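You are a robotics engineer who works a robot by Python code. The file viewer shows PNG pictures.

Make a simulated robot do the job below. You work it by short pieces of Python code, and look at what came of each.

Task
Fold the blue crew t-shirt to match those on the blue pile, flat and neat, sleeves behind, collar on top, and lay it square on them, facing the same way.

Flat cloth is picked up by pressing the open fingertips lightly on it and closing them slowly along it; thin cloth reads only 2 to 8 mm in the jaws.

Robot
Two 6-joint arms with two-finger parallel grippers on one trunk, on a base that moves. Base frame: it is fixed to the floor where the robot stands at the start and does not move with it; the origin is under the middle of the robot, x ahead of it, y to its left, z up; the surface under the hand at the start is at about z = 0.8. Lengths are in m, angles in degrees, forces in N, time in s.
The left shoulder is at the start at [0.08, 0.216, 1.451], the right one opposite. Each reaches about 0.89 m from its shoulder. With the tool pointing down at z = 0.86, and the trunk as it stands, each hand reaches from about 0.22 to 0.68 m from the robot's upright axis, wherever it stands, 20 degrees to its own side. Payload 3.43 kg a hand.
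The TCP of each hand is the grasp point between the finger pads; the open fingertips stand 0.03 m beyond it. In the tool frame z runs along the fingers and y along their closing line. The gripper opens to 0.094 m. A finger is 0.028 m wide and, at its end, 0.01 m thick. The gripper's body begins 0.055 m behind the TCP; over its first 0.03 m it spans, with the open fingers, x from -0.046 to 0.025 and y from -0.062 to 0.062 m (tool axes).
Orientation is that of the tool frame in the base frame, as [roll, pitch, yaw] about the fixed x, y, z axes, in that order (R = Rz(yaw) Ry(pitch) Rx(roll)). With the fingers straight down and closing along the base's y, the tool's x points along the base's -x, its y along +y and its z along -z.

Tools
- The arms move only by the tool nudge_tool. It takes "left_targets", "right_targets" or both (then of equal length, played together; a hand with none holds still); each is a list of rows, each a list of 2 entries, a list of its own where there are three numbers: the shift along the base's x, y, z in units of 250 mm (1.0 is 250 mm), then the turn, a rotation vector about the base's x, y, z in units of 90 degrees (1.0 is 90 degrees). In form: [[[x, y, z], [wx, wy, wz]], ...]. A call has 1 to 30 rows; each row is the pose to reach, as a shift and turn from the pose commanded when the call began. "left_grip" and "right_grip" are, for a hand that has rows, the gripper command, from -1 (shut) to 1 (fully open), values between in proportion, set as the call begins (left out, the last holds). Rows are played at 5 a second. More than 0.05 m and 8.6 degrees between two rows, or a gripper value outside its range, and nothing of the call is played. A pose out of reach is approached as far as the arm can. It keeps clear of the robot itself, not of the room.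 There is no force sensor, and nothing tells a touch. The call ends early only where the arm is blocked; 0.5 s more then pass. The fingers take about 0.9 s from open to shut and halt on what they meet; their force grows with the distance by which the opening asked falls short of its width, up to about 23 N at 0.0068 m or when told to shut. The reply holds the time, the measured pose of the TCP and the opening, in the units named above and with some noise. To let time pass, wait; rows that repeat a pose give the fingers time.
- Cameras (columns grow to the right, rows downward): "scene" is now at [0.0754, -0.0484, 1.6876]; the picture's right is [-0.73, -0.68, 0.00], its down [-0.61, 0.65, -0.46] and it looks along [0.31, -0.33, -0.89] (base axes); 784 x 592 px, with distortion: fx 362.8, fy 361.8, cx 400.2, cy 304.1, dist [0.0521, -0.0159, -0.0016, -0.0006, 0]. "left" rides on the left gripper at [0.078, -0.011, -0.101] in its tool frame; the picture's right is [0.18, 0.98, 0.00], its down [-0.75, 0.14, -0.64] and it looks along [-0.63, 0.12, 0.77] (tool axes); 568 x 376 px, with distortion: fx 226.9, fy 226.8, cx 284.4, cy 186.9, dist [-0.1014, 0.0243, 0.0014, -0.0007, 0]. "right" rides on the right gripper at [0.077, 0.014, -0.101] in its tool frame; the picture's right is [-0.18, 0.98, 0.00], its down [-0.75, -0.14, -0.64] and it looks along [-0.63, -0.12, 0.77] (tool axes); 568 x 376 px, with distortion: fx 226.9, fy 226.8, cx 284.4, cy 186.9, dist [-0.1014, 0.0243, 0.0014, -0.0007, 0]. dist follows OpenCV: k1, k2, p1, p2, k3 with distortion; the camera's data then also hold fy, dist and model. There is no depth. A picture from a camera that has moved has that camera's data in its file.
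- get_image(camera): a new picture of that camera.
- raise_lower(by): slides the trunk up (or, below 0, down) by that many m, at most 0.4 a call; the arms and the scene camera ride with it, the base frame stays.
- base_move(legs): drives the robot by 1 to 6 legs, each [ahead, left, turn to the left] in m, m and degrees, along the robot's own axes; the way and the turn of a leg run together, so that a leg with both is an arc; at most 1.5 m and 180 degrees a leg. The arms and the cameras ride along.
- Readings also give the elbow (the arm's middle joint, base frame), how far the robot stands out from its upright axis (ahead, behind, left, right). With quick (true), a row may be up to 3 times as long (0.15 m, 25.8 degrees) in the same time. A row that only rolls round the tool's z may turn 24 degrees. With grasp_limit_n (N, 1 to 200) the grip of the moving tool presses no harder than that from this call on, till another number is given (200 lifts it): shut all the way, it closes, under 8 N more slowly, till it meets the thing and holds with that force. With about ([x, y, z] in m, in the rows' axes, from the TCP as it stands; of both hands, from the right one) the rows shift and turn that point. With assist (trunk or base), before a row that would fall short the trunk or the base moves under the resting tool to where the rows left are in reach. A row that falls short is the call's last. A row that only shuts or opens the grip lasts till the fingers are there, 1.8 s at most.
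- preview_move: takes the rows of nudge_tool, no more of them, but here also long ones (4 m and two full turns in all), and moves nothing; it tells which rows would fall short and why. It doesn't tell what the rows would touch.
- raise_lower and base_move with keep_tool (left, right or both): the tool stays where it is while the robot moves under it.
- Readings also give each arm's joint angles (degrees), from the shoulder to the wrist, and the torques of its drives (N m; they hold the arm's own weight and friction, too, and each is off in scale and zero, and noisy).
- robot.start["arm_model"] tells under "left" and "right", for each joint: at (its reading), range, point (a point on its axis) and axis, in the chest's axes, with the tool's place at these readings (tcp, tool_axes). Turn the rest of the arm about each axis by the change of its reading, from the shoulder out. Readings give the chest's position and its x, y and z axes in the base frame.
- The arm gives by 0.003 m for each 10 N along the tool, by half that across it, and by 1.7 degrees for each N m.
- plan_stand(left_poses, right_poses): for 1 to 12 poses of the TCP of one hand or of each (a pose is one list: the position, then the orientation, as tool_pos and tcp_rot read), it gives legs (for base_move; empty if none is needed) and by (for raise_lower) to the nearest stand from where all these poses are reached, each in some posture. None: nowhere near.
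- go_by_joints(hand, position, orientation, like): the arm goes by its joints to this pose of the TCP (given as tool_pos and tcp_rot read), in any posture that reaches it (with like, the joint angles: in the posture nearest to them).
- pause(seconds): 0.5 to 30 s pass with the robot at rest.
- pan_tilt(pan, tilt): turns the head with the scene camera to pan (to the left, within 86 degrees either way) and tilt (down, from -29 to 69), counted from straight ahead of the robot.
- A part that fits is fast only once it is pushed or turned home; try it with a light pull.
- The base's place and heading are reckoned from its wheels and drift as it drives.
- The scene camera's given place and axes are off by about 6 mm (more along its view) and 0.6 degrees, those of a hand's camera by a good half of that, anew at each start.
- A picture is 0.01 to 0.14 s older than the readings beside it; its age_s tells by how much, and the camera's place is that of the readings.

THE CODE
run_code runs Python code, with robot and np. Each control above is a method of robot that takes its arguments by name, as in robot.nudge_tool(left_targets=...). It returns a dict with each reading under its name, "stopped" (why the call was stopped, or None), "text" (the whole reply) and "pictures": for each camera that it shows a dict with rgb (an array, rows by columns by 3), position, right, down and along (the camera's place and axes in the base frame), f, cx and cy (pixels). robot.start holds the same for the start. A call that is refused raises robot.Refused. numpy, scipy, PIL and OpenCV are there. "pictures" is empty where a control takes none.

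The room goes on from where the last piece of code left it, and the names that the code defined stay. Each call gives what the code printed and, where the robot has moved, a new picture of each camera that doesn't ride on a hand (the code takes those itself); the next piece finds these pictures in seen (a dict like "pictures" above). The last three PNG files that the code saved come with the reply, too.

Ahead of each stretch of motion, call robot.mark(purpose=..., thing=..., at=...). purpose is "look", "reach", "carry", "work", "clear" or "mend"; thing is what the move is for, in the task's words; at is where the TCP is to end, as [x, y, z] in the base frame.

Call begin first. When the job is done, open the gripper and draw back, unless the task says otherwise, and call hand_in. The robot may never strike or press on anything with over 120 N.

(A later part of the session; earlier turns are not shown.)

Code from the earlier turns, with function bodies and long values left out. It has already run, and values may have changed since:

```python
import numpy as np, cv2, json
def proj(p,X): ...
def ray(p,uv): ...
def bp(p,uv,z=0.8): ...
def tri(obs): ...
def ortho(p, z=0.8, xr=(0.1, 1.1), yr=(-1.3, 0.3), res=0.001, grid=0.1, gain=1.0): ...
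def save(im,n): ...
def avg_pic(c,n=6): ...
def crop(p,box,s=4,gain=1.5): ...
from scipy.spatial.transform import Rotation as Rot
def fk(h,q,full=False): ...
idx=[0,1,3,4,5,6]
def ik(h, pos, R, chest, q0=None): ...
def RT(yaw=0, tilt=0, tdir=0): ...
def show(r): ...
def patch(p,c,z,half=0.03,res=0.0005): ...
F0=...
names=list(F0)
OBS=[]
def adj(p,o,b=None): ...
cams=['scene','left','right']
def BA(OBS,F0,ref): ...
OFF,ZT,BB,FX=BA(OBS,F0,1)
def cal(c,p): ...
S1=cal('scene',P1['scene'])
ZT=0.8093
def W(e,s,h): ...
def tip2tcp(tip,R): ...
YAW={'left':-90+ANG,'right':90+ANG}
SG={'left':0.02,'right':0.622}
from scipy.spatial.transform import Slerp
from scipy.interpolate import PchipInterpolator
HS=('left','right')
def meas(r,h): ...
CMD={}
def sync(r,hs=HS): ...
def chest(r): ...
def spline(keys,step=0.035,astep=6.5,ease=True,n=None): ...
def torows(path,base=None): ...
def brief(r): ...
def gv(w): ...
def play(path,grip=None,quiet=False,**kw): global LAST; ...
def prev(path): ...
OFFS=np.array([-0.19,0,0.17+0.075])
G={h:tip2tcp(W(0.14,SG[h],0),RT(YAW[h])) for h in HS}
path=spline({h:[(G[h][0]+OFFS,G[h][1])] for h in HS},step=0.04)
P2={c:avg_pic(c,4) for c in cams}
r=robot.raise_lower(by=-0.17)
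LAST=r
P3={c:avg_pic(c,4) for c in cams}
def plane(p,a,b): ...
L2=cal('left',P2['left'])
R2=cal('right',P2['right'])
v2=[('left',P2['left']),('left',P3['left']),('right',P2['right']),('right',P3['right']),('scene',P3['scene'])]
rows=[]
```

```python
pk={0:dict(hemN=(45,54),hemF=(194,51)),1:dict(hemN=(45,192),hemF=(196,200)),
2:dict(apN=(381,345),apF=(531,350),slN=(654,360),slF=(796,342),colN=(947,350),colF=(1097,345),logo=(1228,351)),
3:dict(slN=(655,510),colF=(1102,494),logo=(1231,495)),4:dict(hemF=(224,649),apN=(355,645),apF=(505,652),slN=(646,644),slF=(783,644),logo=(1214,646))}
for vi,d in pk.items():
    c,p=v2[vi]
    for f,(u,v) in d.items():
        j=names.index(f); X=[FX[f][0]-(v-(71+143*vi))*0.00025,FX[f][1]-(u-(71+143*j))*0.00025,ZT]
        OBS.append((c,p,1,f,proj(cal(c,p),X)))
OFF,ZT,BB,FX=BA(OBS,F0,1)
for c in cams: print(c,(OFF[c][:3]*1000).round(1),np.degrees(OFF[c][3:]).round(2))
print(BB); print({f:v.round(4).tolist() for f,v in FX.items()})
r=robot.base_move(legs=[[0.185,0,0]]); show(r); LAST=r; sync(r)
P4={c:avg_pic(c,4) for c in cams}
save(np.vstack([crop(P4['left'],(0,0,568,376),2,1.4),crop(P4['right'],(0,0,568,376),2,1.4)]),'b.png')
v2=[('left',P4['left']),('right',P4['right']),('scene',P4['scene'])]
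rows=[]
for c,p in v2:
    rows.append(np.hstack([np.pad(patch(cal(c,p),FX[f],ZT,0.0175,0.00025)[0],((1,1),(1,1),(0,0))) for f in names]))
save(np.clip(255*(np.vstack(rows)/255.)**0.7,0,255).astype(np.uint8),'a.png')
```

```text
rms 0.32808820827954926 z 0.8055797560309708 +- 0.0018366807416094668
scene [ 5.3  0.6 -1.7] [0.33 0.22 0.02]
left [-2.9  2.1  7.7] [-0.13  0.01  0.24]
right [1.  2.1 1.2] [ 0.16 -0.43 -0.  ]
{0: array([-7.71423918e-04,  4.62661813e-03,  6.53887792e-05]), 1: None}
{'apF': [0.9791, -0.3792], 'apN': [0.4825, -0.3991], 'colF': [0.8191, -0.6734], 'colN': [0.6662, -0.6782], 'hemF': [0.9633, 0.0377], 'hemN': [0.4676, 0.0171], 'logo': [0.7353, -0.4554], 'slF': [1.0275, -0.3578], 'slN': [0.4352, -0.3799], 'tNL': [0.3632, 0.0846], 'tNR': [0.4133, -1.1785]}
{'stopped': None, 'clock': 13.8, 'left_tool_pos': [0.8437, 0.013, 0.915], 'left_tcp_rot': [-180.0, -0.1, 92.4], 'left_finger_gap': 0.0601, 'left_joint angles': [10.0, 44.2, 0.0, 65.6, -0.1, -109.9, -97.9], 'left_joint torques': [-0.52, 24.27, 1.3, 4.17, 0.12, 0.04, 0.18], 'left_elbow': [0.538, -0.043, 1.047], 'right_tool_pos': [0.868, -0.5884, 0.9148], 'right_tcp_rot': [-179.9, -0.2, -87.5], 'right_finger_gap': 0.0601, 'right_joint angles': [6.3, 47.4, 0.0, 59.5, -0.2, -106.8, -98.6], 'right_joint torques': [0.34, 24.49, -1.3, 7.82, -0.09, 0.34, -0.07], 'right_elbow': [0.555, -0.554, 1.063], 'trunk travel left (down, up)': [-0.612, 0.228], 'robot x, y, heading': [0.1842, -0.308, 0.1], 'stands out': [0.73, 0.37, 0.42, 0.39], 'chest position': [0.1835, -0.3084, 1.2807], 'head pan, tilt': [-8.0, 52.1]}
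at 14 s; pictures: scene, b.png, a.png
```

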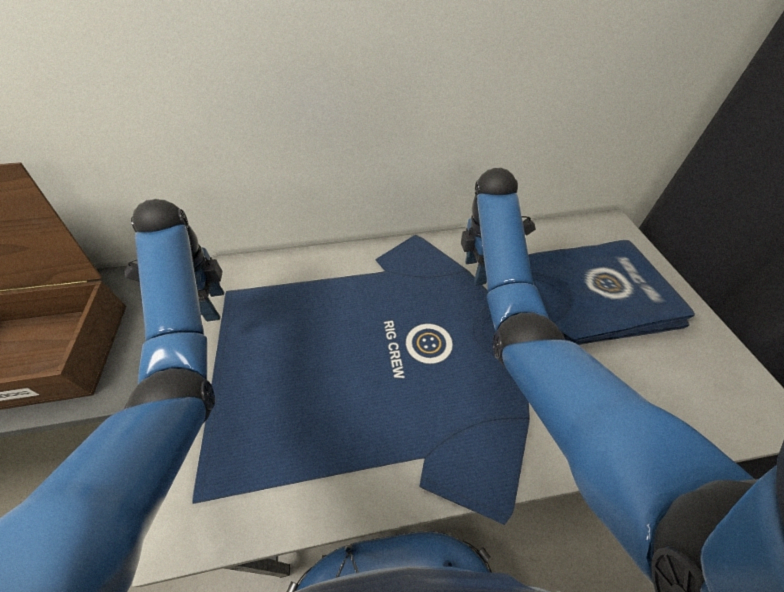

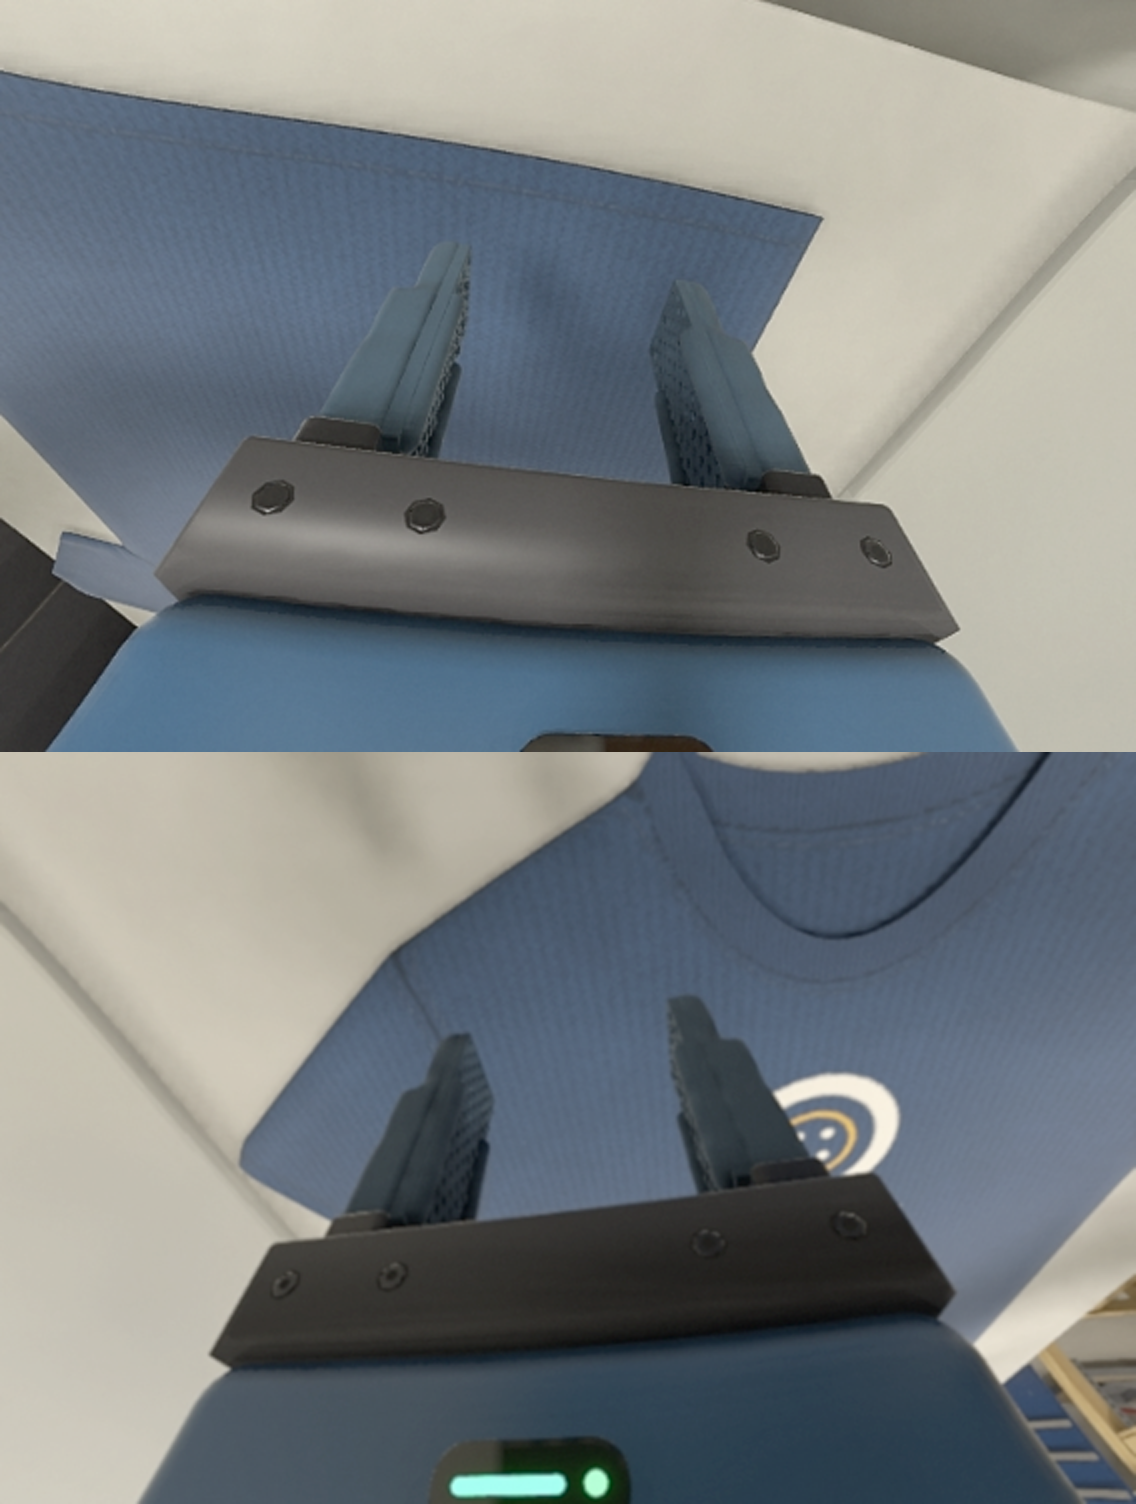

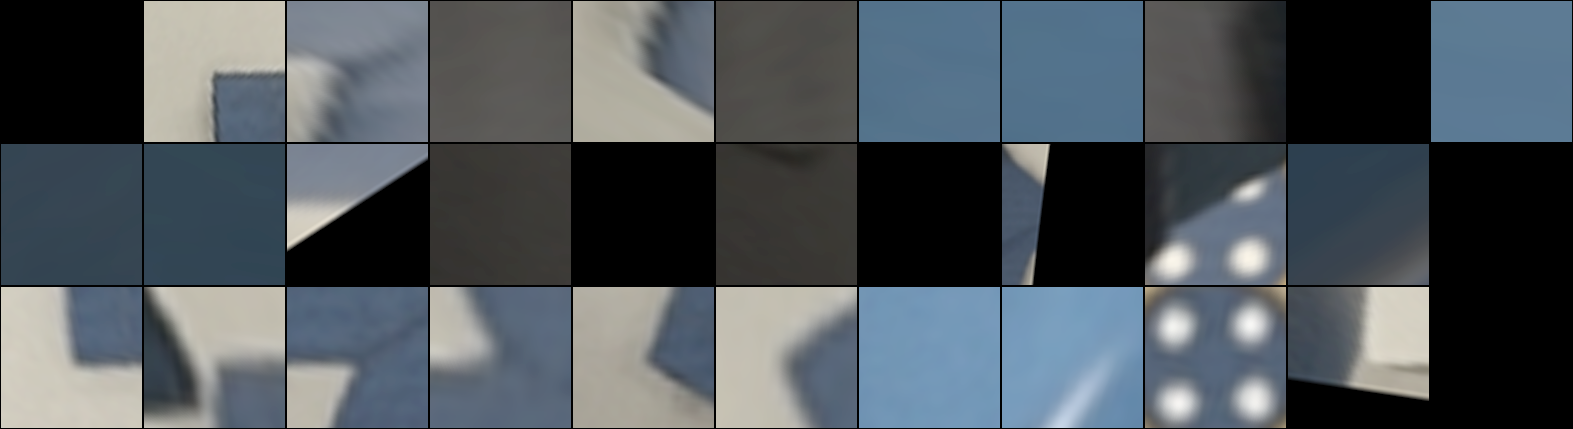

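```python
H0=(np.array(FX['hemN'])+FX['hemF'])/2+[-0.0005,0]; C0=(np.array(FX['colN'])+FX['colF'])/2+[-0.0005,0]
A=(C0-H0)/np.linalg.norm(C0-H0); E=np.array([-A[1],A[0]]); ANG=np.degrees(np.arctan2(E[1],E[0]))
print(H0,ANG,np.linalg.norm(C0-H0))
def es(X): X=np.atleast_2d(X)[:,:2]-H0; return np.c_[X@E,X@A].round(4)
R2=cal('right',P2['right'])
print('far shoulder,sleeve tip,near shoulder',es(bp(R2,np.array([(258,178),(184,312),(778,62),(948,168)])/2,ZT)))
print({f:es(v)[0].tolist() for f,v in FX.items()})
YAW={'left':-90+ANG,'right':90+ANG}; SG={'left':0.02,'right':0.628}
def draw(im,xr,yr,res,pts,col=(255,0,0),close=True):
    P_=np.array([[(yr[1]-p[1])/res,(xr[1]-p[0])/res] for p in pts]).round().astype(np.int32)
    cv2.polylines(im,[P_],close,col,1)
def tips(tip,R,w):
    return [[tip+R[:,0]*a+R[:,1]*sg*(w/2+b) for a,b in((-.014,0),(.014,0),(.014,.01),(-.014,.01))] for sg in(1,-1)]
ims=[]
for h in HS:
    g=W(0.14,SG[h],0); xr=(g[0]-0.12,g[0]+0.12); yr=(g[1]-0.12,g[1]+0.12)
    im=ortho(cal(h,P4[h]),ZT,xr,yr,0.0004,0.05,1.4)[:600,:600].copy()
    for t in tips(g,RT(YAW[h]),0.06): draw(im,xr,yr,0.0004,t)
    ims.append(im)
save(np.hstack(ims),'a.png')
keys=[(0.14,0,0),(0.15,0.1,15),(0.19,0.25,40),(0.25,0.42,60),(0.29,0.54,65),(0.2,0.47,60),(0.05,0.31,48),(-0.1,0.16,36),(-0.2,0.06,28),(-0.27,0.012,25)]
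ch=chest(LAST)
for h in HS:
    q=None
    for e,hh,t in keys:
        p,R=tip2tcp(W(e,SG[h],hh),RT(YAW[h],t,ANG)); q,err=ik(h,p,R,ch,q)
        print('  ',p.round(3),t,round(err,1),q[idx].round(),(fk(h,q,True)[2][3]+ch[:3]).round(2))
prev({h:[tip2tcp(W(e,SG[h],hh),RT(YAW[h],t,ANG)) for e,hh,t in keys] for h in HS})
```

```text
[0.71495627 0.02741909] 2.217398091210506 0.703755363318051
far shoulder,sleeve tip,near shoulder [[ 0.2096  0.6404]
 [ 0.3724  0.5379]
 [-0.2107  0.6425]
 [-0.361   0.5454]]
{'apF': [0.2482, 0.4165], 'apN': [-0.2488, 0.4172], 'colF': [0.077, 0.7043], 'colN': [-0.076, 0.7033], 'hemF': [0.2486, -0.0007], 'hemN': [-0.2476, 0.0007], 'logo': [0.0017, 0.4832], 'slF': [0.2974, 0.3971], 'slN': [-0.2953, 0.3962], 'tNL': [-0.3493, -0.0707], 'tNR': [-0.348, 1.1934]}
   [0.856 0.013 0.836] 0 0.0 [ 10.  45.  50.  -0. -95. -98.] [ 0.54 -0.04  1.05]
   [0.858 0.013 0.935] 15 0.0 [  11.   38.   79.    2. -103.  -98.] [ 0.51 -0.05  1.02]
   [0.886 0.014 1.079] 40 0.0 [ 11.  40.  98.   6. -98. -96.] [ 0.52 -0.04  1.03]
   [0.94  0.016 1.241] 60 0.0 [ 11.  53.  95.   8. -89. -95.] [ 0.57 -0.03  1.09]
   [0.978 0.018 1.358] 65 0.0 [ 11.  69.  81.   8. -86. -94.] [ 0.61 -0.03  1.19]
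   [0.89  0.014 1.291] 60 0.0 [  12.   56.  105.    9. -101.  -93.] [ 0.58 -0.02  1.11]
   [0.743 0.009 1.136] 48 0.0 [  16.   29.  133.   11. -114.  -95.] [ 0.46 -0.04  0.98]
   [0.598 0.003 0.99 ] 36 2.1 [  23.   -2.  147.   13. -110. -102.] [ 0.28 -0.08  0.92]
   [ 0.502 -0.001  0.892] 28 0.3 [  31.  -25.  147.   13.  -97. -115.] [ 0.16 -0.16  0.94]
   [ 0.433 -0.004  0.845] 25 0.0 [  45.  -38.  145.   17.  -88. -131.] [ 0.13 -0.23  0.97]
   [ 0.879 -0.595  0.836] 0 0.0 [  7.  50.  40.   0. -90. -99.] [ 0.56 -0.56  1.08]
   [ 0.881 -0.595  0.935] 15 0.0 [   8.   41.   74.    3. -100.  -99.] [ 0.53 -0.56  1.03]
   [ 0.91  -0.594  1.079] 40 0.0 [  9.  42.  93.   7. -96. -97.] [ 0.53 -0.56  1.04]
   [ 0.963 -0.591  1.241] 60 0.0 [  8.  55.  91.   9. -86. -96.] [ 0.58 -0.57  1.1 ]
   [ 1.002 -0.59   1.358] 65 0.0 [  8.  71.  76.   9. -83. -95.] [ 0.61 -0.57  1.2 ]
   [ 0.913 -0.593  1.291] 60 0.0 [  9.  57. 101.  10. -98. -94.] [ 0.58 -0.58  1.11]
   [ 0.767 -0.599  1.136] 48 0.0 [  13.   30.  129.   12. -112.  -96.] [ 0.47 -0.57  0.99]
   [ 0.622 -0.605  0.99 ] 36 0.0 [  20.    0.  144.   14. -110. -103.] [ 0.3  -0.54  0.92]
   [ 0.525 -0.608  0.892] 28 0.0 [  28.  -22.  145.   14.  -98. -115.] [ 0.18 -0.48  0.93]
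   [ 0.457 -0.611  0.845] 25 0.0 [  41.  -34.  143.   17.  -91. -130.] [ 0.13 -0.41  0.96]
left hand would fall short: row 8, 9, 10 (row 8: joint 3 at its end (1 is at the shoulder); short by 0.011 m and 0.0 degrees; no clear posture reaches the last pose from here; it does with the base -0.071 m ahead and 0.071 to the left; it does with the tool turned by [18.0, 22.0, 9.0] degrees about the base axes; with assist the robot looks for a place from which the rows are in reach)
right hand would fall short: row 9, 10 (row 9: the arm would meet the robot's body; short by 0.014 m and 1.0 degrees; no clear posture reaches the last pose from here; it does with the base -0.1 m ahead and 0.0 to the left; it does with the tool turned by [-27.0, -1.0, -13.0] degrees about the base axes; with assist the robot looks for a place from which the rows are in reach)
at 14 s; pictures: scene, a.png
```

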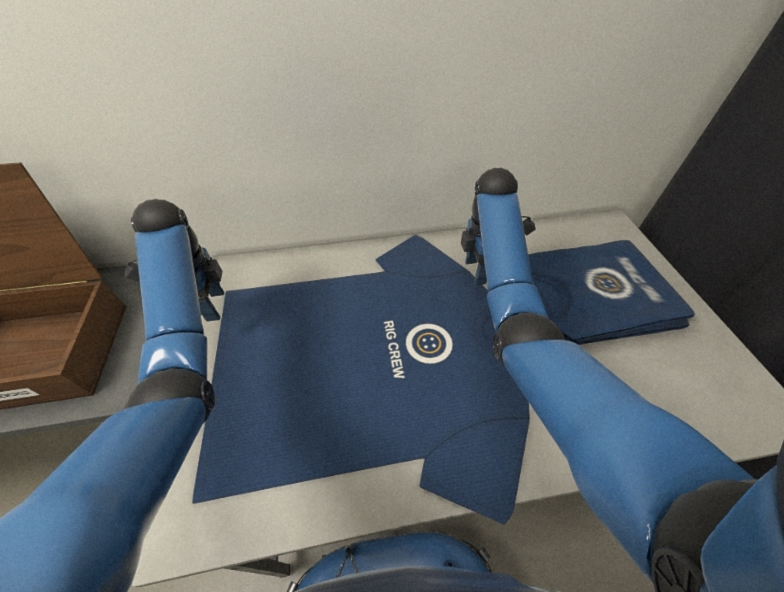

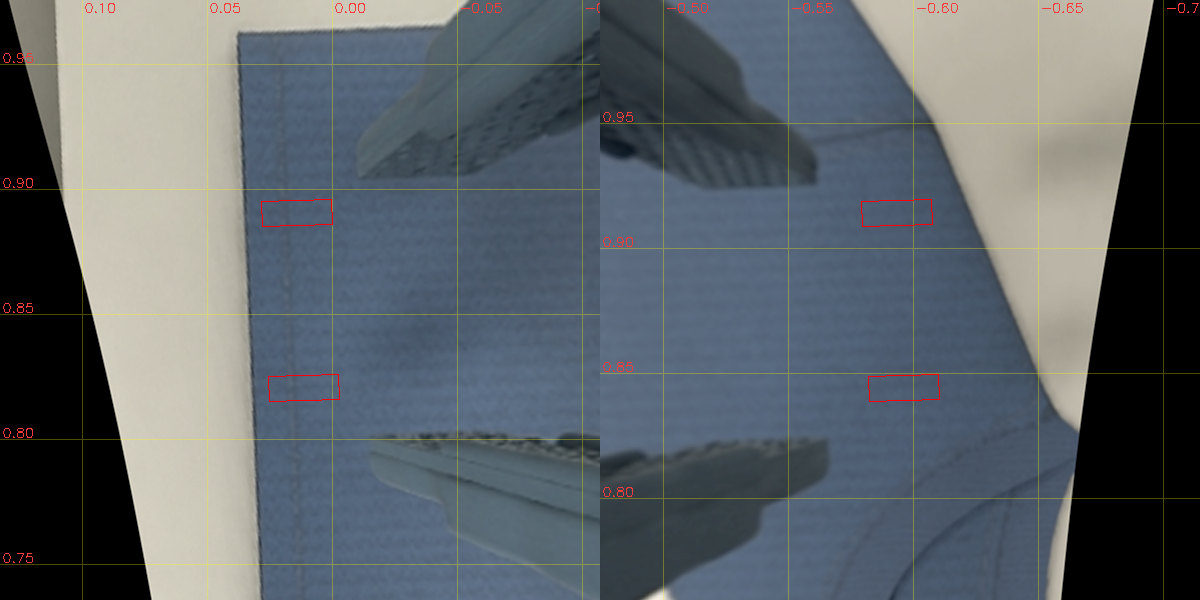

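```python
SG={'left':0.018,'right':0.634}
G={h:tip2tcp(W(0.14,SG[h],0),RT(YAW[h])) for h in HS}
robot.mark(purpose="reach",thing="blue crew t-shirt, far fold line",at=G['right'][0].round(3).tolist())
path=spline({h:[(G[h][0]+[0,0,0.012],G[h][1]),(G[h][0]+[0,0,0.005],G[h][1])] for h in HS},step=0.02)
r=play(path)
def jac(h,q):
    p0,R0_=fk(h,q); J=[]
    for i in idx:
        d=np.array(q,float); d[i]+=0.01; J.append((fk(h,d)[0]-p0)/np.radians(0.01))
    return np.array(J)
def fz(r,ref,h):
    J=jac(h,r[h+'_joint angles'])[:,2]; d=(np.array(r[h+'_joint torques'])-ref[h+'_joint torques'])[idx]
    return -float(J@d/(J@J))
ref=r
r=play({h:[(G[h][0]+[0,0,0.001],G[h][1])] for h in HS})
print({h:(round(fz(r,ref,h),1),round(r[h+'_tool_pos'][2]-CMD[h][0][2],4)) for h in HS})
```

```text
t 15.3 stopped None
  left [0.8562, 0.015, 0.8404] [-179.9, 0.0, 92.4] gap 0.0601 q [10.0, 45.1, 0.0, 50.6, -0.1, -95.7, -97.8] tau [-0.63, 24.6, 1.47, 4.34, 0.1, -0.06, 0.16]
  right [0.88, -0.6008, 0.8402] [-179.9, -0.2, -87.5] gap 0.0601 q [7.3, 49.8, 0.0, 41.6, -0.2, -91.2, -99.6] tau [0.48, 25.08, -1.34, 7.82, -0.1, 0.22, -0.07]
t 16.1 stopped None
  left [0.8563, 0.0149, 0.8363] [-179.9, -0.1, 92.4] gap 0.0601 q [10.0, 45.2, 0.0, 49.7, -0.1, -94.9, -97.8] tau [-0.51, 25.08, 1.41, 4.25, 0.11, -0.01, 0.18]
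  right [0.8801, -0.6008, 0.8363] [-179.9, -0.2, -87.5] gap 0.0601 q [7.3, 50.0, 0.0, 40.4, -0.2, -90.3, -99.6] tau [0.3, 25.34, -1.28, 7.9, -0.1, 0.29, -0.06]
{'left': (-0.6, np.float64(-0.0003)), 'right': (-0.4, np.float64(-0.0003))}
at 16 s; pictures: scene
```

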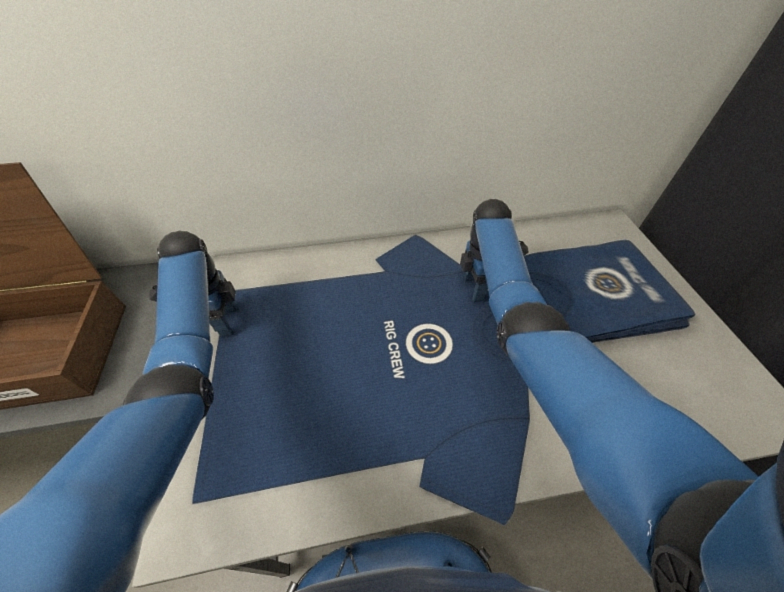

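```python
def press(ref,hs=HS,target=4.0,maxd=0.010,st=0.003):
    d={h:0 for h in hs}; r=LAST
    for k in range(6):
        f={h:fz(r,ref,h) for h in hs}
        print({h:(round(f[h],1),round(r[h+'_tool_pos'][2],4),round(CMD[h][0][2],4)) for h in hs})
        mv={}
        for h in hs:
            if f[h]<target and d[h]<maxd:
                s=st if f[h]<1.5 else 0.0012
                mv[h]=[(CMD[h][0]-[0,0,s],CMD[h][1])]; d[h]+=s
        if not mv: break
        r=play(mv,quiet=True)
    return r
r=press(ref); brief(r)
P5={c:avg_pic(c,3) for c in HS}
save(np.vstack([crop(P5[h],(0,0,568,260),2,1.4) for h in HS]),'b.png')
```

```text
{'left': (-0.6, 0.8363, np.float64(0.8366)), 'right': (-0.4, 0.8363, np.float64(0.8366))}
{'left': (-0.1, 0.834, np.float64(0.8336)), 'right': (-0.5, 0.8332, np.float64(0.8336))}
{'left': (3.5, 0.833, np.float64(0.8306)), 'right': (2.4, 0.8324, np.float64(0.8306))}
{'left': (4.6, 0.8329, np.float64(0.8294)), 'right': (4.8, 0.8321, np.float64(0.8294))}
t 17.5 stopped None
  left [0.8558, 0.015, 0.8329] [179.9, -0.1, 92.4] gap 0.0601 q [10.0, 45.3, 0.0, 48.7, -0.1, -93.9, -97.8] tau [-0.44, 22.14, 1.55, 2.33, 0.02, 0.01, 0.16]
  right [0.8799, -0.6009, 0.8321] [-179.8, -0.2, -87.5] gap 0.0601 q [7.3, 50.5, 0.0, 38.5, -0.2, -88.9, -99.6] tau [0.57, 22.28, -1.37, 5.98, -0.16, 0.49, -0.06]
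at 18 s; pictures: scene, b.png
```

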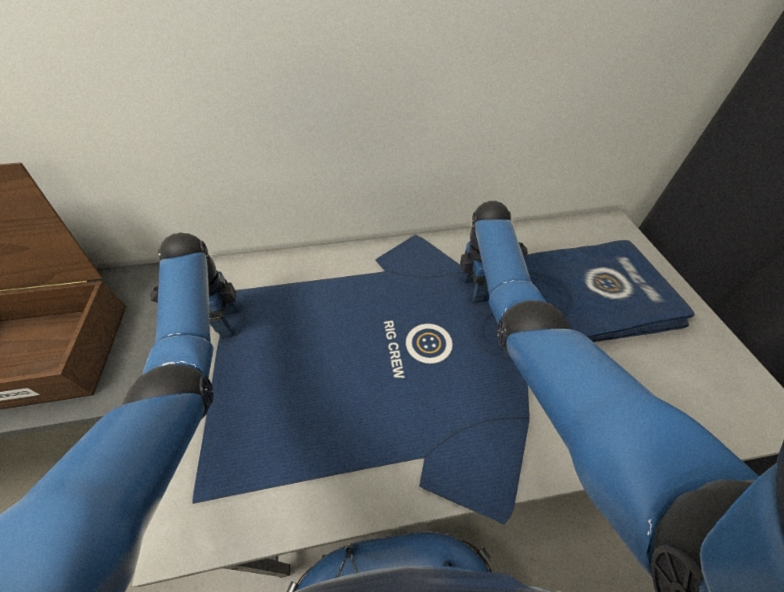

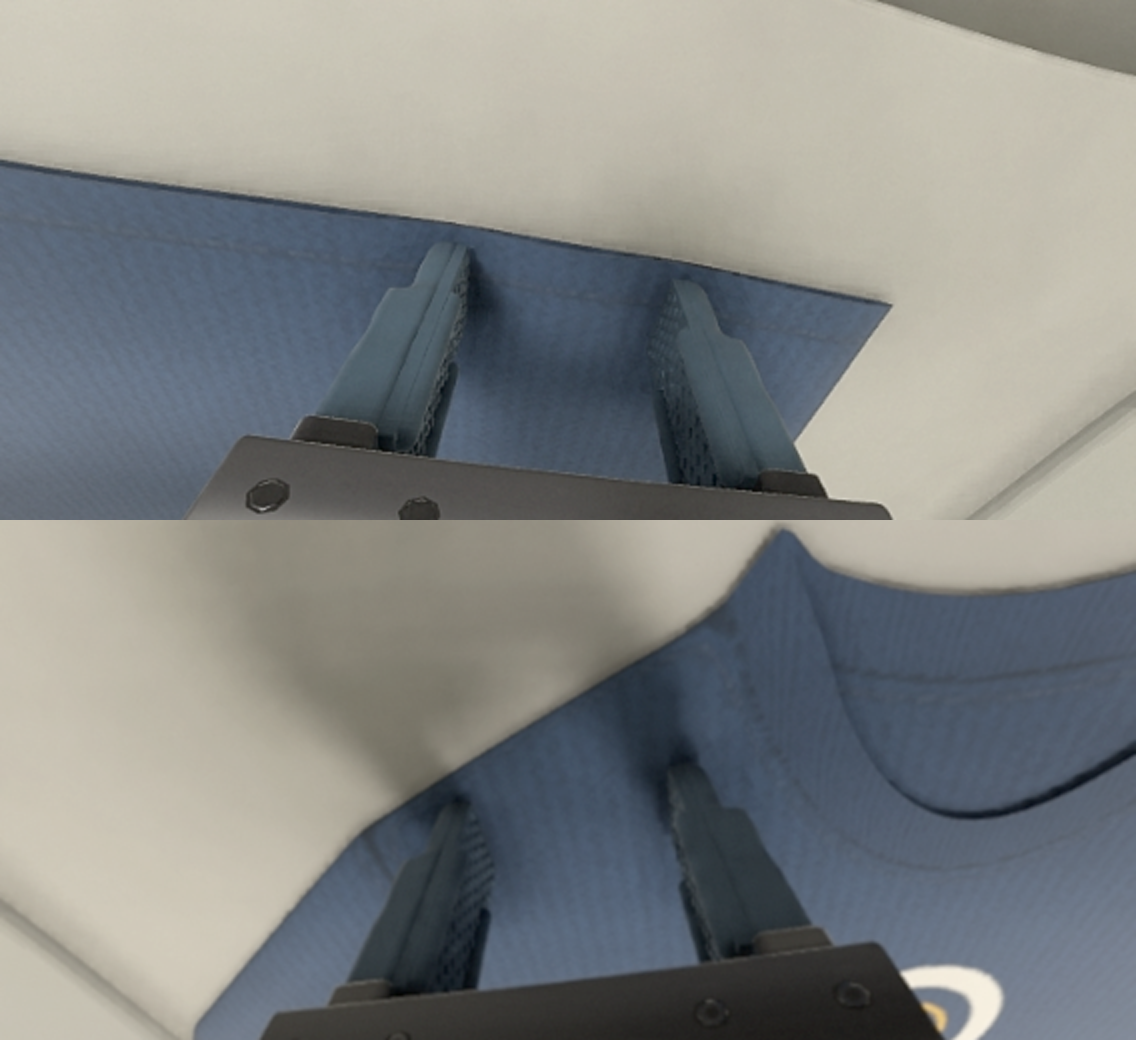

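```python
def hold(hs=HS,n=1): return {h:[CMD[h]]*n for h in hs}
def handpics(name='b.png',hs=HS,n=2,rows=300):
    Q={c:avg_pic(c,n) for c in hs}
    save(np.vstack([crop(Q[h],(0,0,568,rows),2,1.4) for h in hs]),name); return Q
robot.mark(purpose="work",thing="blue crew t-shirt, pinch the far fold line",at=G['right'][0].round(3).tolist())
r=play(hold(),grip=0,grasp_limit_n=7)
r=play(hold(),grip=0,grasp_limit_n=200)
Q=handpics()
```

```text
t 22.9 stopped None
  left [0.8554, 0.015, 0.8329] [179.7, -0.1, 92.4] gap 0.0054 q [10.0, 45.0, 0.0, 49.2, 0.0, -94.0, -97.8] tau [-0.3, 20.55, 1.45, 2.08, 0.08, 0.12, 0.16]
  right [0.8793, -0.6008, 0.8322] [-179.8, 0.0, -87.6] gap 0.0065 q [7.4, 50.3, 0.0, 38.9, 0.1, -89.1, -99.5] tau [0.88, 22.61, -1.37, 6.36, -0.26, 0.43, -0.07]
t 23.5 stopped None
  left [0.8556, 0.015, 0.8329] [180.0, -0.2, 92.4] gap 0.0047 q [10.0, 45.4, 0.0, 48.6, -0.2, -94.0, -97.8] tau [-0.27, 20.48, 1.37, 2.53, 0.06, 0.18, 0.17]
  right [0.8793, -0.6008, 0.8323] [-179.8, 0.0, -87.6] gap 0.0065 q [7.4, 50.3, 0.0, 38.9, 0.1, -89.1, -99.5] tau [0.77, 22.69, -1.32, 6.31, -0.26, 0.43, -0.08]
at 24 s; pictures: scene, b.png
```

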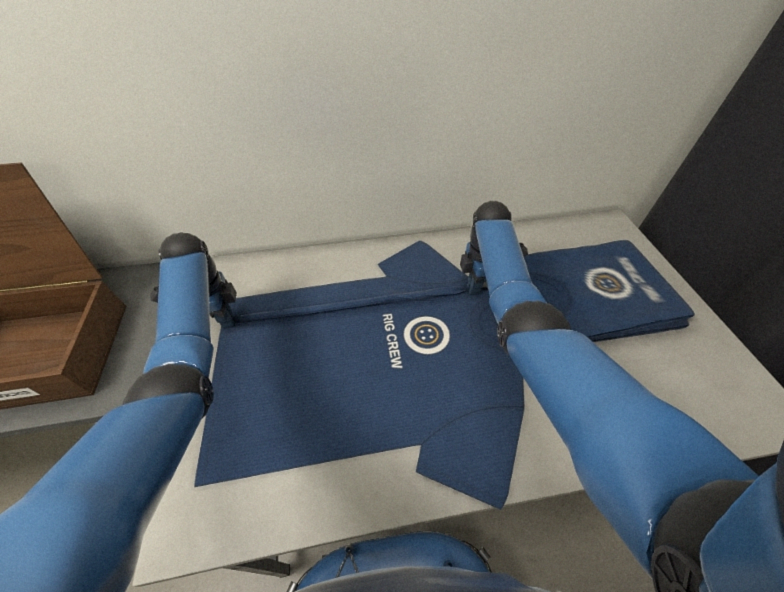

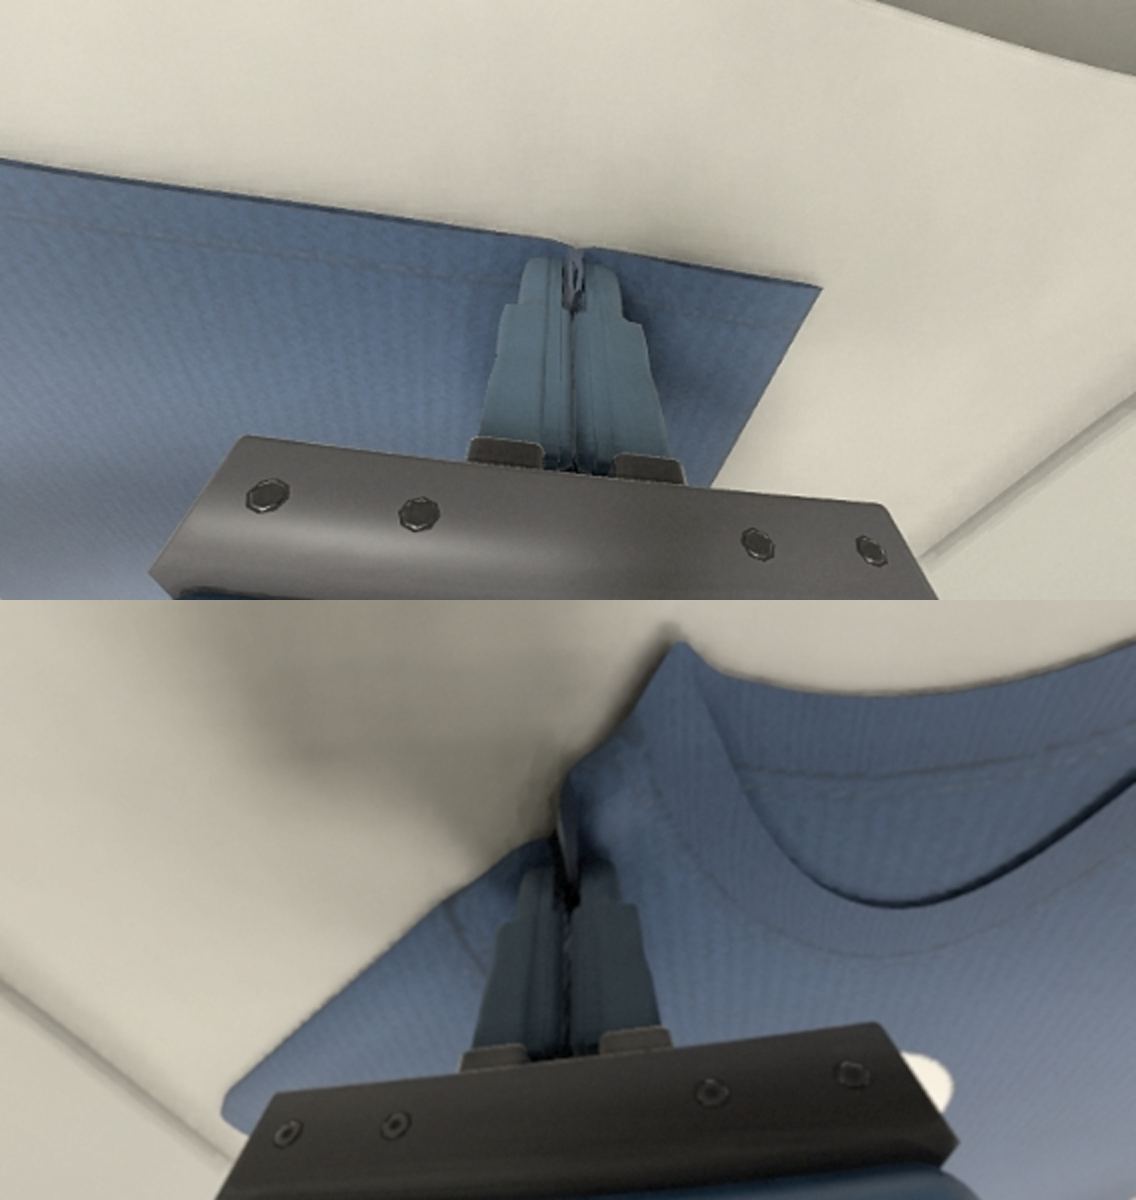

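```python
ZT=0.803
SG={'left':0.016,'right':0.636}
def K(keys,hs=HS): return {h:[tip2tcp(W(e,SG[h],hh),RT(YAW[h],t,ANG)) for e,hh,t in keys] for h in hs}
keys=[(0.14,0.03,2),(0.15,0.11,15),(0.19,0.26,38),(0.245,0.42,55),(0.28,0.52,62)]
robot.mark(purpose="work",thing="blue crew t-shirt, lift to turn it over",at=K(keys)['right'][-1][0].round(3).tolist())
path=spline(K(keys),step=0.025); print(len(path['left']))
r=play(path)
Q=handpics()
```

```text
23
t 29.2 stopped None
  left [0.9685, 0.0208, 1.3369] [118.0, 0.1, 92.1] gap 0.0047 q [11.3, 67.1, 0.0, 84.0, 8.3, -89.3, -94.4] tau [0.66, 27.53, 1.46, 2.81, 0.03, 0.95, 0.18]
  right [0.9934, -0.5984, 1.3367] [-118.1, -0.1, -87.7] gap 0.005 q [8.7, 69.0, 0.0, 78.6, 9.5, -86.1, -95.8] tau [1.22, 27.53, -1.48, 6.69, -0.19, 1.72, -0.1]
at 30 s; pictures: scene, b.png
```

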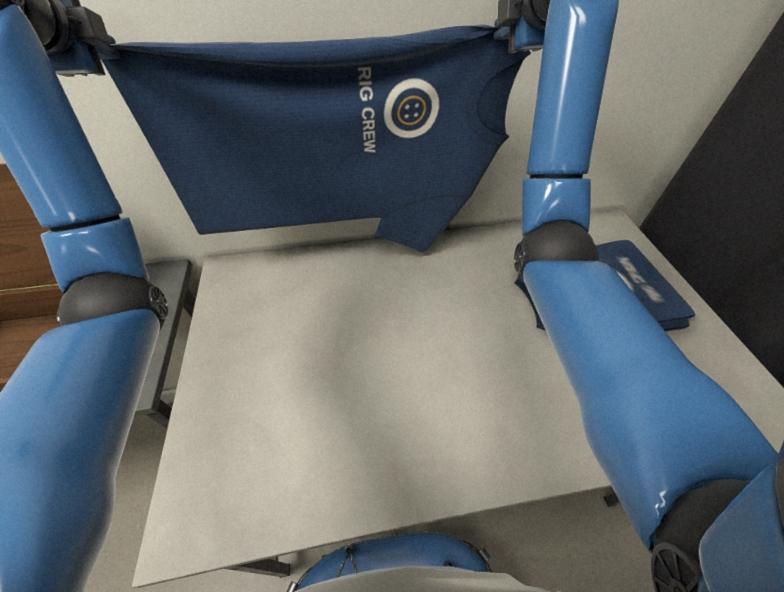

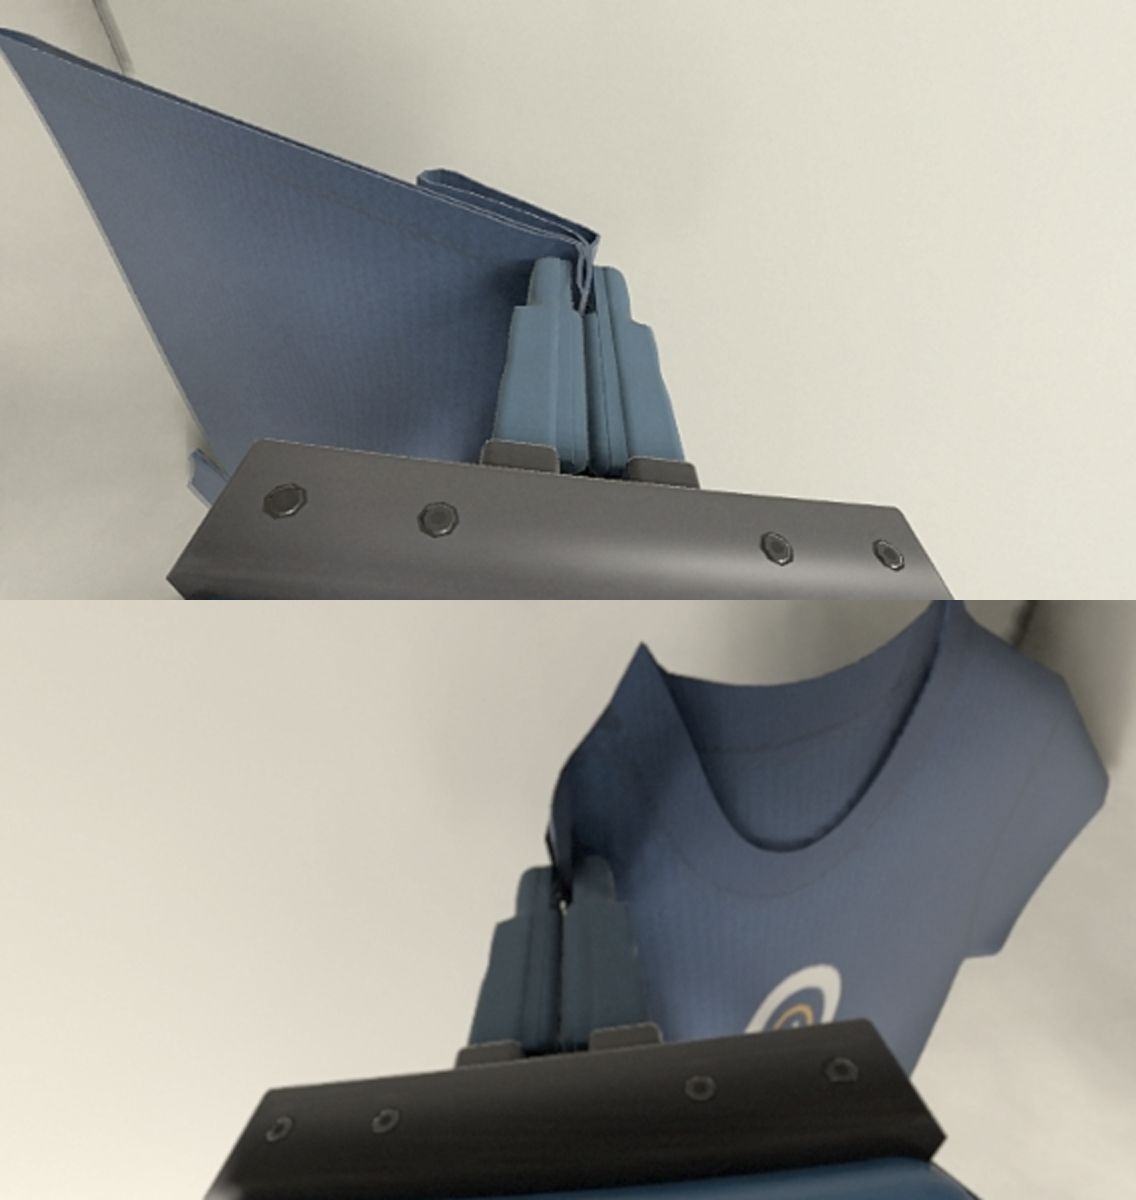

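```python
k1=[(0.22,0.485,58),(0.10,0.365,52),(-0.015,0.25,45)]
k2=[(-0.07,0.13,38),(-0.11,0.05,33),(-0.135,0.012,30),(-0.19,0.012,30),(-0.19,0.08,20)]
prev(K(k1+k2))
ch=chest(LAST)
for h in HS:
    q=None
    for p,R in K(k1+k2)[h]:
        q,err=ik(h,p,R,ch,q)
        print('  ',p.round(3),round(err,1),q[idx].round(),(fk(h,q,True)[2][3]+ch[:3]).round(2))
```

```text
left hand would fall short: row 7, 8 (row 7: the arm would meet the robot's body; short by 0.047 m and 0.0 degrees; another posture of the arm reaches the last pose; with assist the robot looks for a place from which the rows are in reach)
right hand would fall short: row 7 (row 7: the arm would meet the robot's body; short by 0.028 m and 0.0 degrees; another posture of the arm reaches the last pose; with assist the robot looks for a place from which the rows are in reach)
   [0.91  0.019 1.304] 0.0 [  12.   60.   98.    9. -101.  -94.] [ 0.59 -0.02  1.13]
   [0.792 0.014 1.186] 0.0 [  15.   38.  125.   11. -112.  -94.] [ 0.51 -0.03  1.02]
   [0.679 0.01  1.074] 0.0 [  19.   15.  142.   13. -113.  -97.] [ 0.39 -0.05  0.94]
   [0.627 0.008 0.957] 0.0 [  22.   -5.  140.   12.  -99. -104.] [ 0.27 -0.09  0.92]
   [0.589 0.007 0.878] 0.0 [  24.  -15.  135.   12.  -89. -109.] [ 0.21 -0.12  0.92]
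   [0.566 0.006 0.841] 0.0 [  25.  -19.  133.   11.  -85. -111.] [ 0.19 -0.13  0.93]
   [0.511 0.003 0.841] 0.0 [  32.  -28.  138.   15.  -84. -118.] [ 0.15 -0.17  0.94]
   [0.515 0.004 0.911] 0.0 [  27.  -15.  146.    9. -113. -110.] [ 0.21 -0.12  0.92]
   [ 0.934 -0.601  1.304] 0.0 [ 10.  61.  94.  10. -98. -95.] [ 0.6  -0.58  1.14]
   [ 0.816 -0.605  1.186] 0.0 [  13.   40.  121.   12. -109.  -95.] [ 0.52 -0.58  1.03]
   [ 0.703 -0.61   1.074] 0.0 [  18.   17.  138.   15. -112.  -99.] [ 0.4  -0.57  0.95]
   [ 0.651 -0.612  0.957] 0.0 [  20.   -2.  137.   13.  -99. -105.] [ 0.29 -0.53  0.92]
   [ 0.613 -0.613  0.878] 0.0 [  22.  -12.  133.   13.  -90. -110.] [ 0.23 -0.51  0.92]
   [ 0.59  -0.614  0.841] 0.0 [  23.  -16.  130.   12.  -87. -113.] [ 0.21 -0.5   0.92]
   [ 0.535 -0.616  0.841] 0.0 [  30.  -24.  136.   16.  -86. -120.] [ 0.16 -0.47  0.94]
   [ 0.539 -0.616  0.911] 0.0 [  25.  -11.  143.   10. -114. -112.] [ 0.23 -0.51  0.92]
at 30 s; pictures: scene
```

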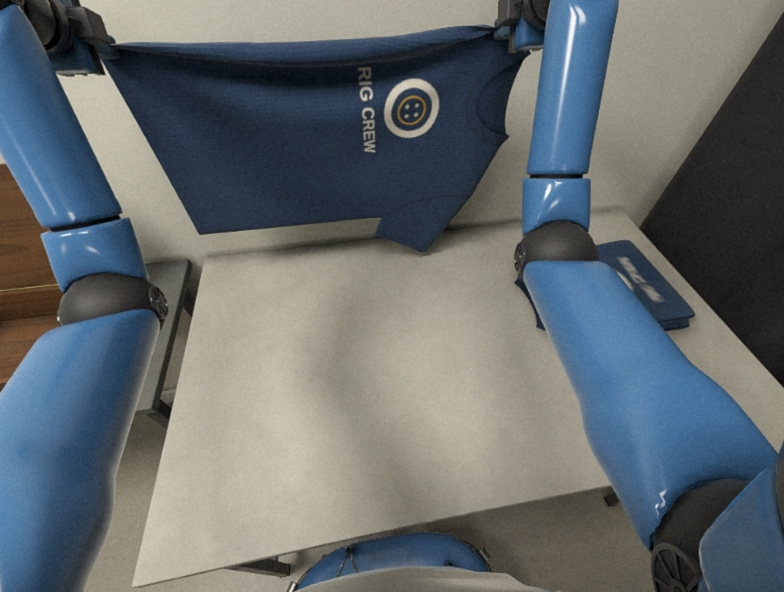

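```python
robot.mark(purpose="work",thing="blue crew t-shirt, lay it face down with the first side folded in",at=K([(-0.275,0.012,30)])['right'][0][0].round(3).tolist())
r=play(spline(K(k1),step=0.025))
Sa=robot.get_image(camera='scene')['pictures']['scene']; save(Sa['rgb'],'a.png')
r=robot.base_move(legs=[[-0.15,0,0]]); show(r); LAST=r; sync(r)
Q=handpics()
```

```text
t 34.0 stopped None
  left [0.6789, 0.0102, 1.0746] [134.9, -0.1, 91.9] gap 0.0047 q [19.6, 15.2, 0.0, 142.2, 13.6, -113.1, -97.5] tau [-0.1, 13.78, 1.59, 1.59, -0.07, 0.69, 0.2]
  right [0.7035, -0.6097, 1.0741] [-134.7, 0.0, -87.6] gap 0.005 q [17.7, 17.0, 0.0, 138.5, 15.0, -111.3, -98.7] tau [0.59, 15.05, -1.41, 5.3, -0.23, 1.25, -0.07]
{'stopped': None, 'clock': 36.7, 'left_tool_pos': [0.5309, 0.0109, 1.0745], 'left_tcp_rot': [134.9, -0.1, 92.0], 'left_finger_gap': 0.0047, 'left_joint angles': [19.5, 15.2, 0.0, 142.1, 13.6, -113.0, -97.5], 'left_joint torques': [-0.13, 13.32, 1.51, 1.83, -0.04, 0.7, 0.14], 'left_elbow': [0.238, -0.048, 0.941], 'right_tool_pos': [0.5561, -0.6087, 1.0744], 'right_tcp_rot': [-134.7, 0.0, -87.6], 'right_finger_gap': 0.005, 'right_joint angles': [17.7, 17.0, 0.0, 138.5, 15.0, -111.3, -98.7], 'right_joint torques': [0.82, 14.74, -1.34, 5.39, -0.15, 1.31, -0.09], 'right_elbow': [0.253, -0.565, 0.945], 'trunk travel left (down, up)': [-0.612, 0.228], 'robot x, y, heading': [0.0336, -0.3092, 0.4], 'stands out': [0.55, 0.37, 0.42, 0.41], 'chest position': [0.0367, -0.308, 1.2806], 'head pan, tilt': [-8.0, 52.1]}
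at 38 s; pictures: scene, a.png, b.png
```

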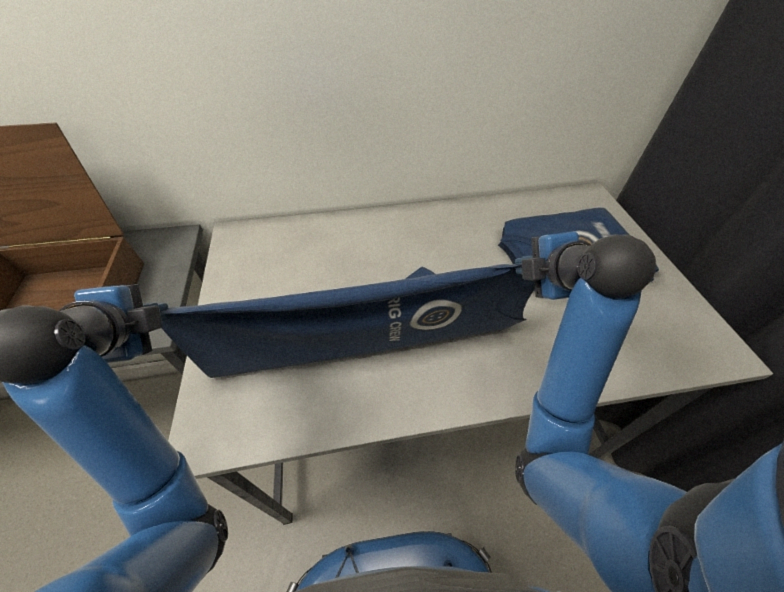

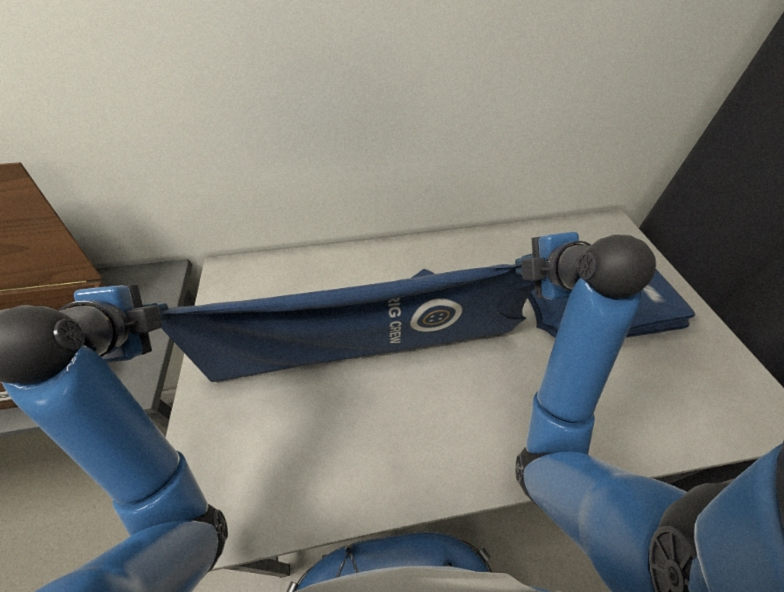

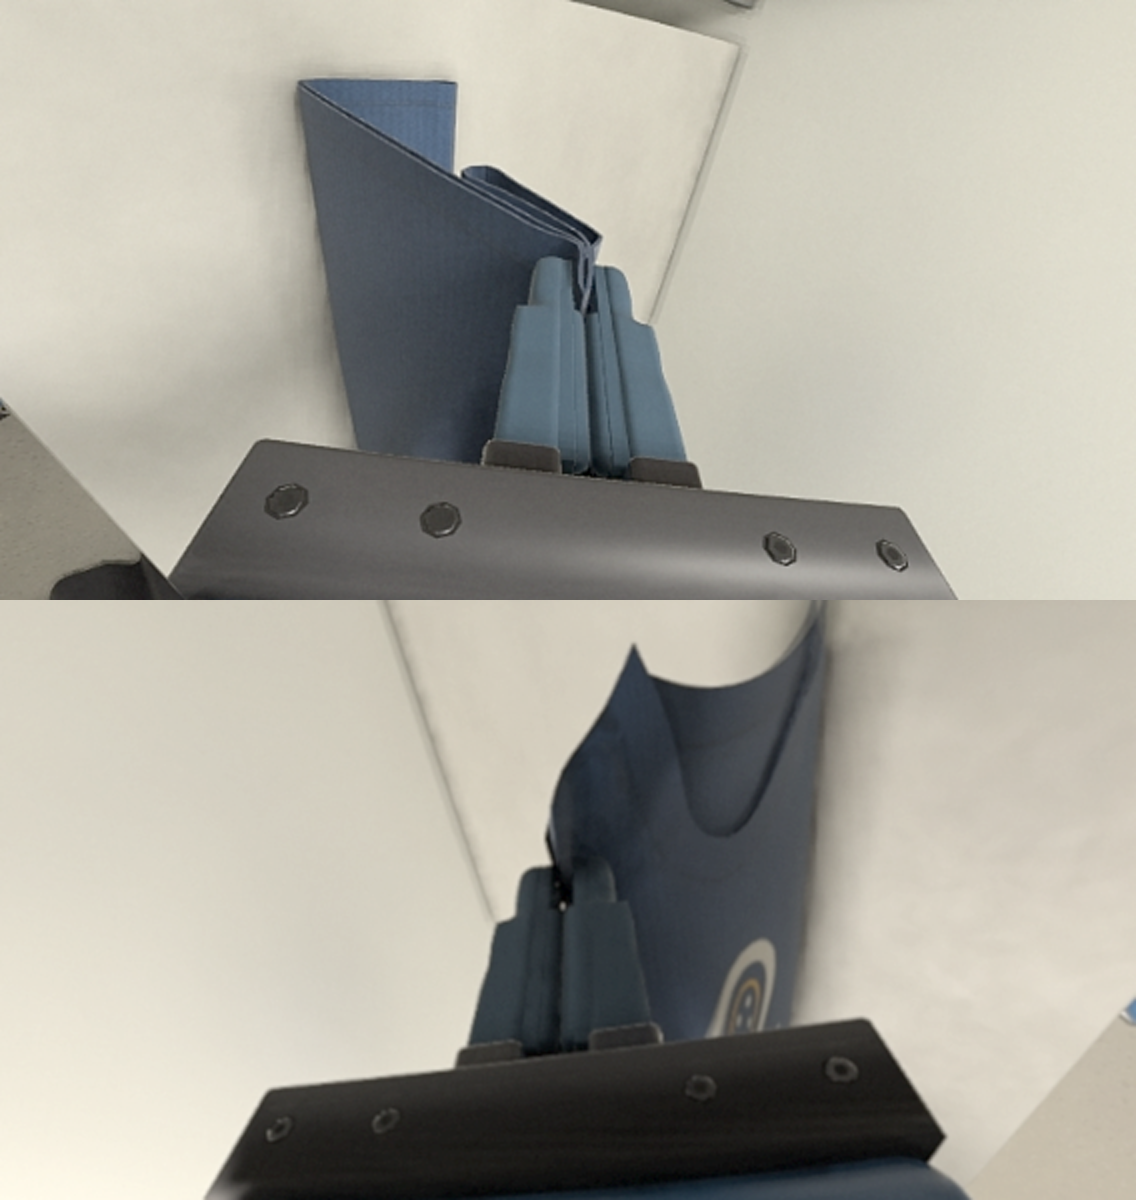

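```python
L=cal('left',Q['left']); Rr=cal('right',Q['right'])
S=cal('scene',avg_pic('scene',4))
print('left: bend, corner',bp(L,np.array([(300,82),(457,82),(457,170),(350,430)])/2,ZT+0.003).round(3))
print('scene bend', bp(S,[(212,377),(380,354),(500,331),(423,267)],ZT+0.003).round(3))
print('tips',[ (CMD[h][0]+0.03*CMD[h][1][:,2]).round(3) for h in HS])
print('before', bp(cal('scene',Sa),[(212,381),(380,357),(423,269)],ZT+0.003).round(3))
save(crop(S,(150,230,560,400),3),'a.png')
```

```text
left: bend, corner [[ 0.561  0.028  0.806]
 [ 0.673  0.034  0.806]
 [ 0.679 -0.032  0.806]
 [ 0.568 -0.278  0.806]]
scene bend [[ 0.564  0.029  0.806]
 [ 0.571 -0.338  0.806]
 [ 0.595 -0.63   0.806]
 [ 0.831 -0.484  0.806]]
tips [array([0.552, 0.012, 1.053]), array([ 0.577, -0.608,  1.053])]
before [[ 0.702  0.026  0.806]
 [ 0.71  -0.338  0.806]
 [ 0.97  -0.484  0.806]]
at 40 s; pictures: a.png
```

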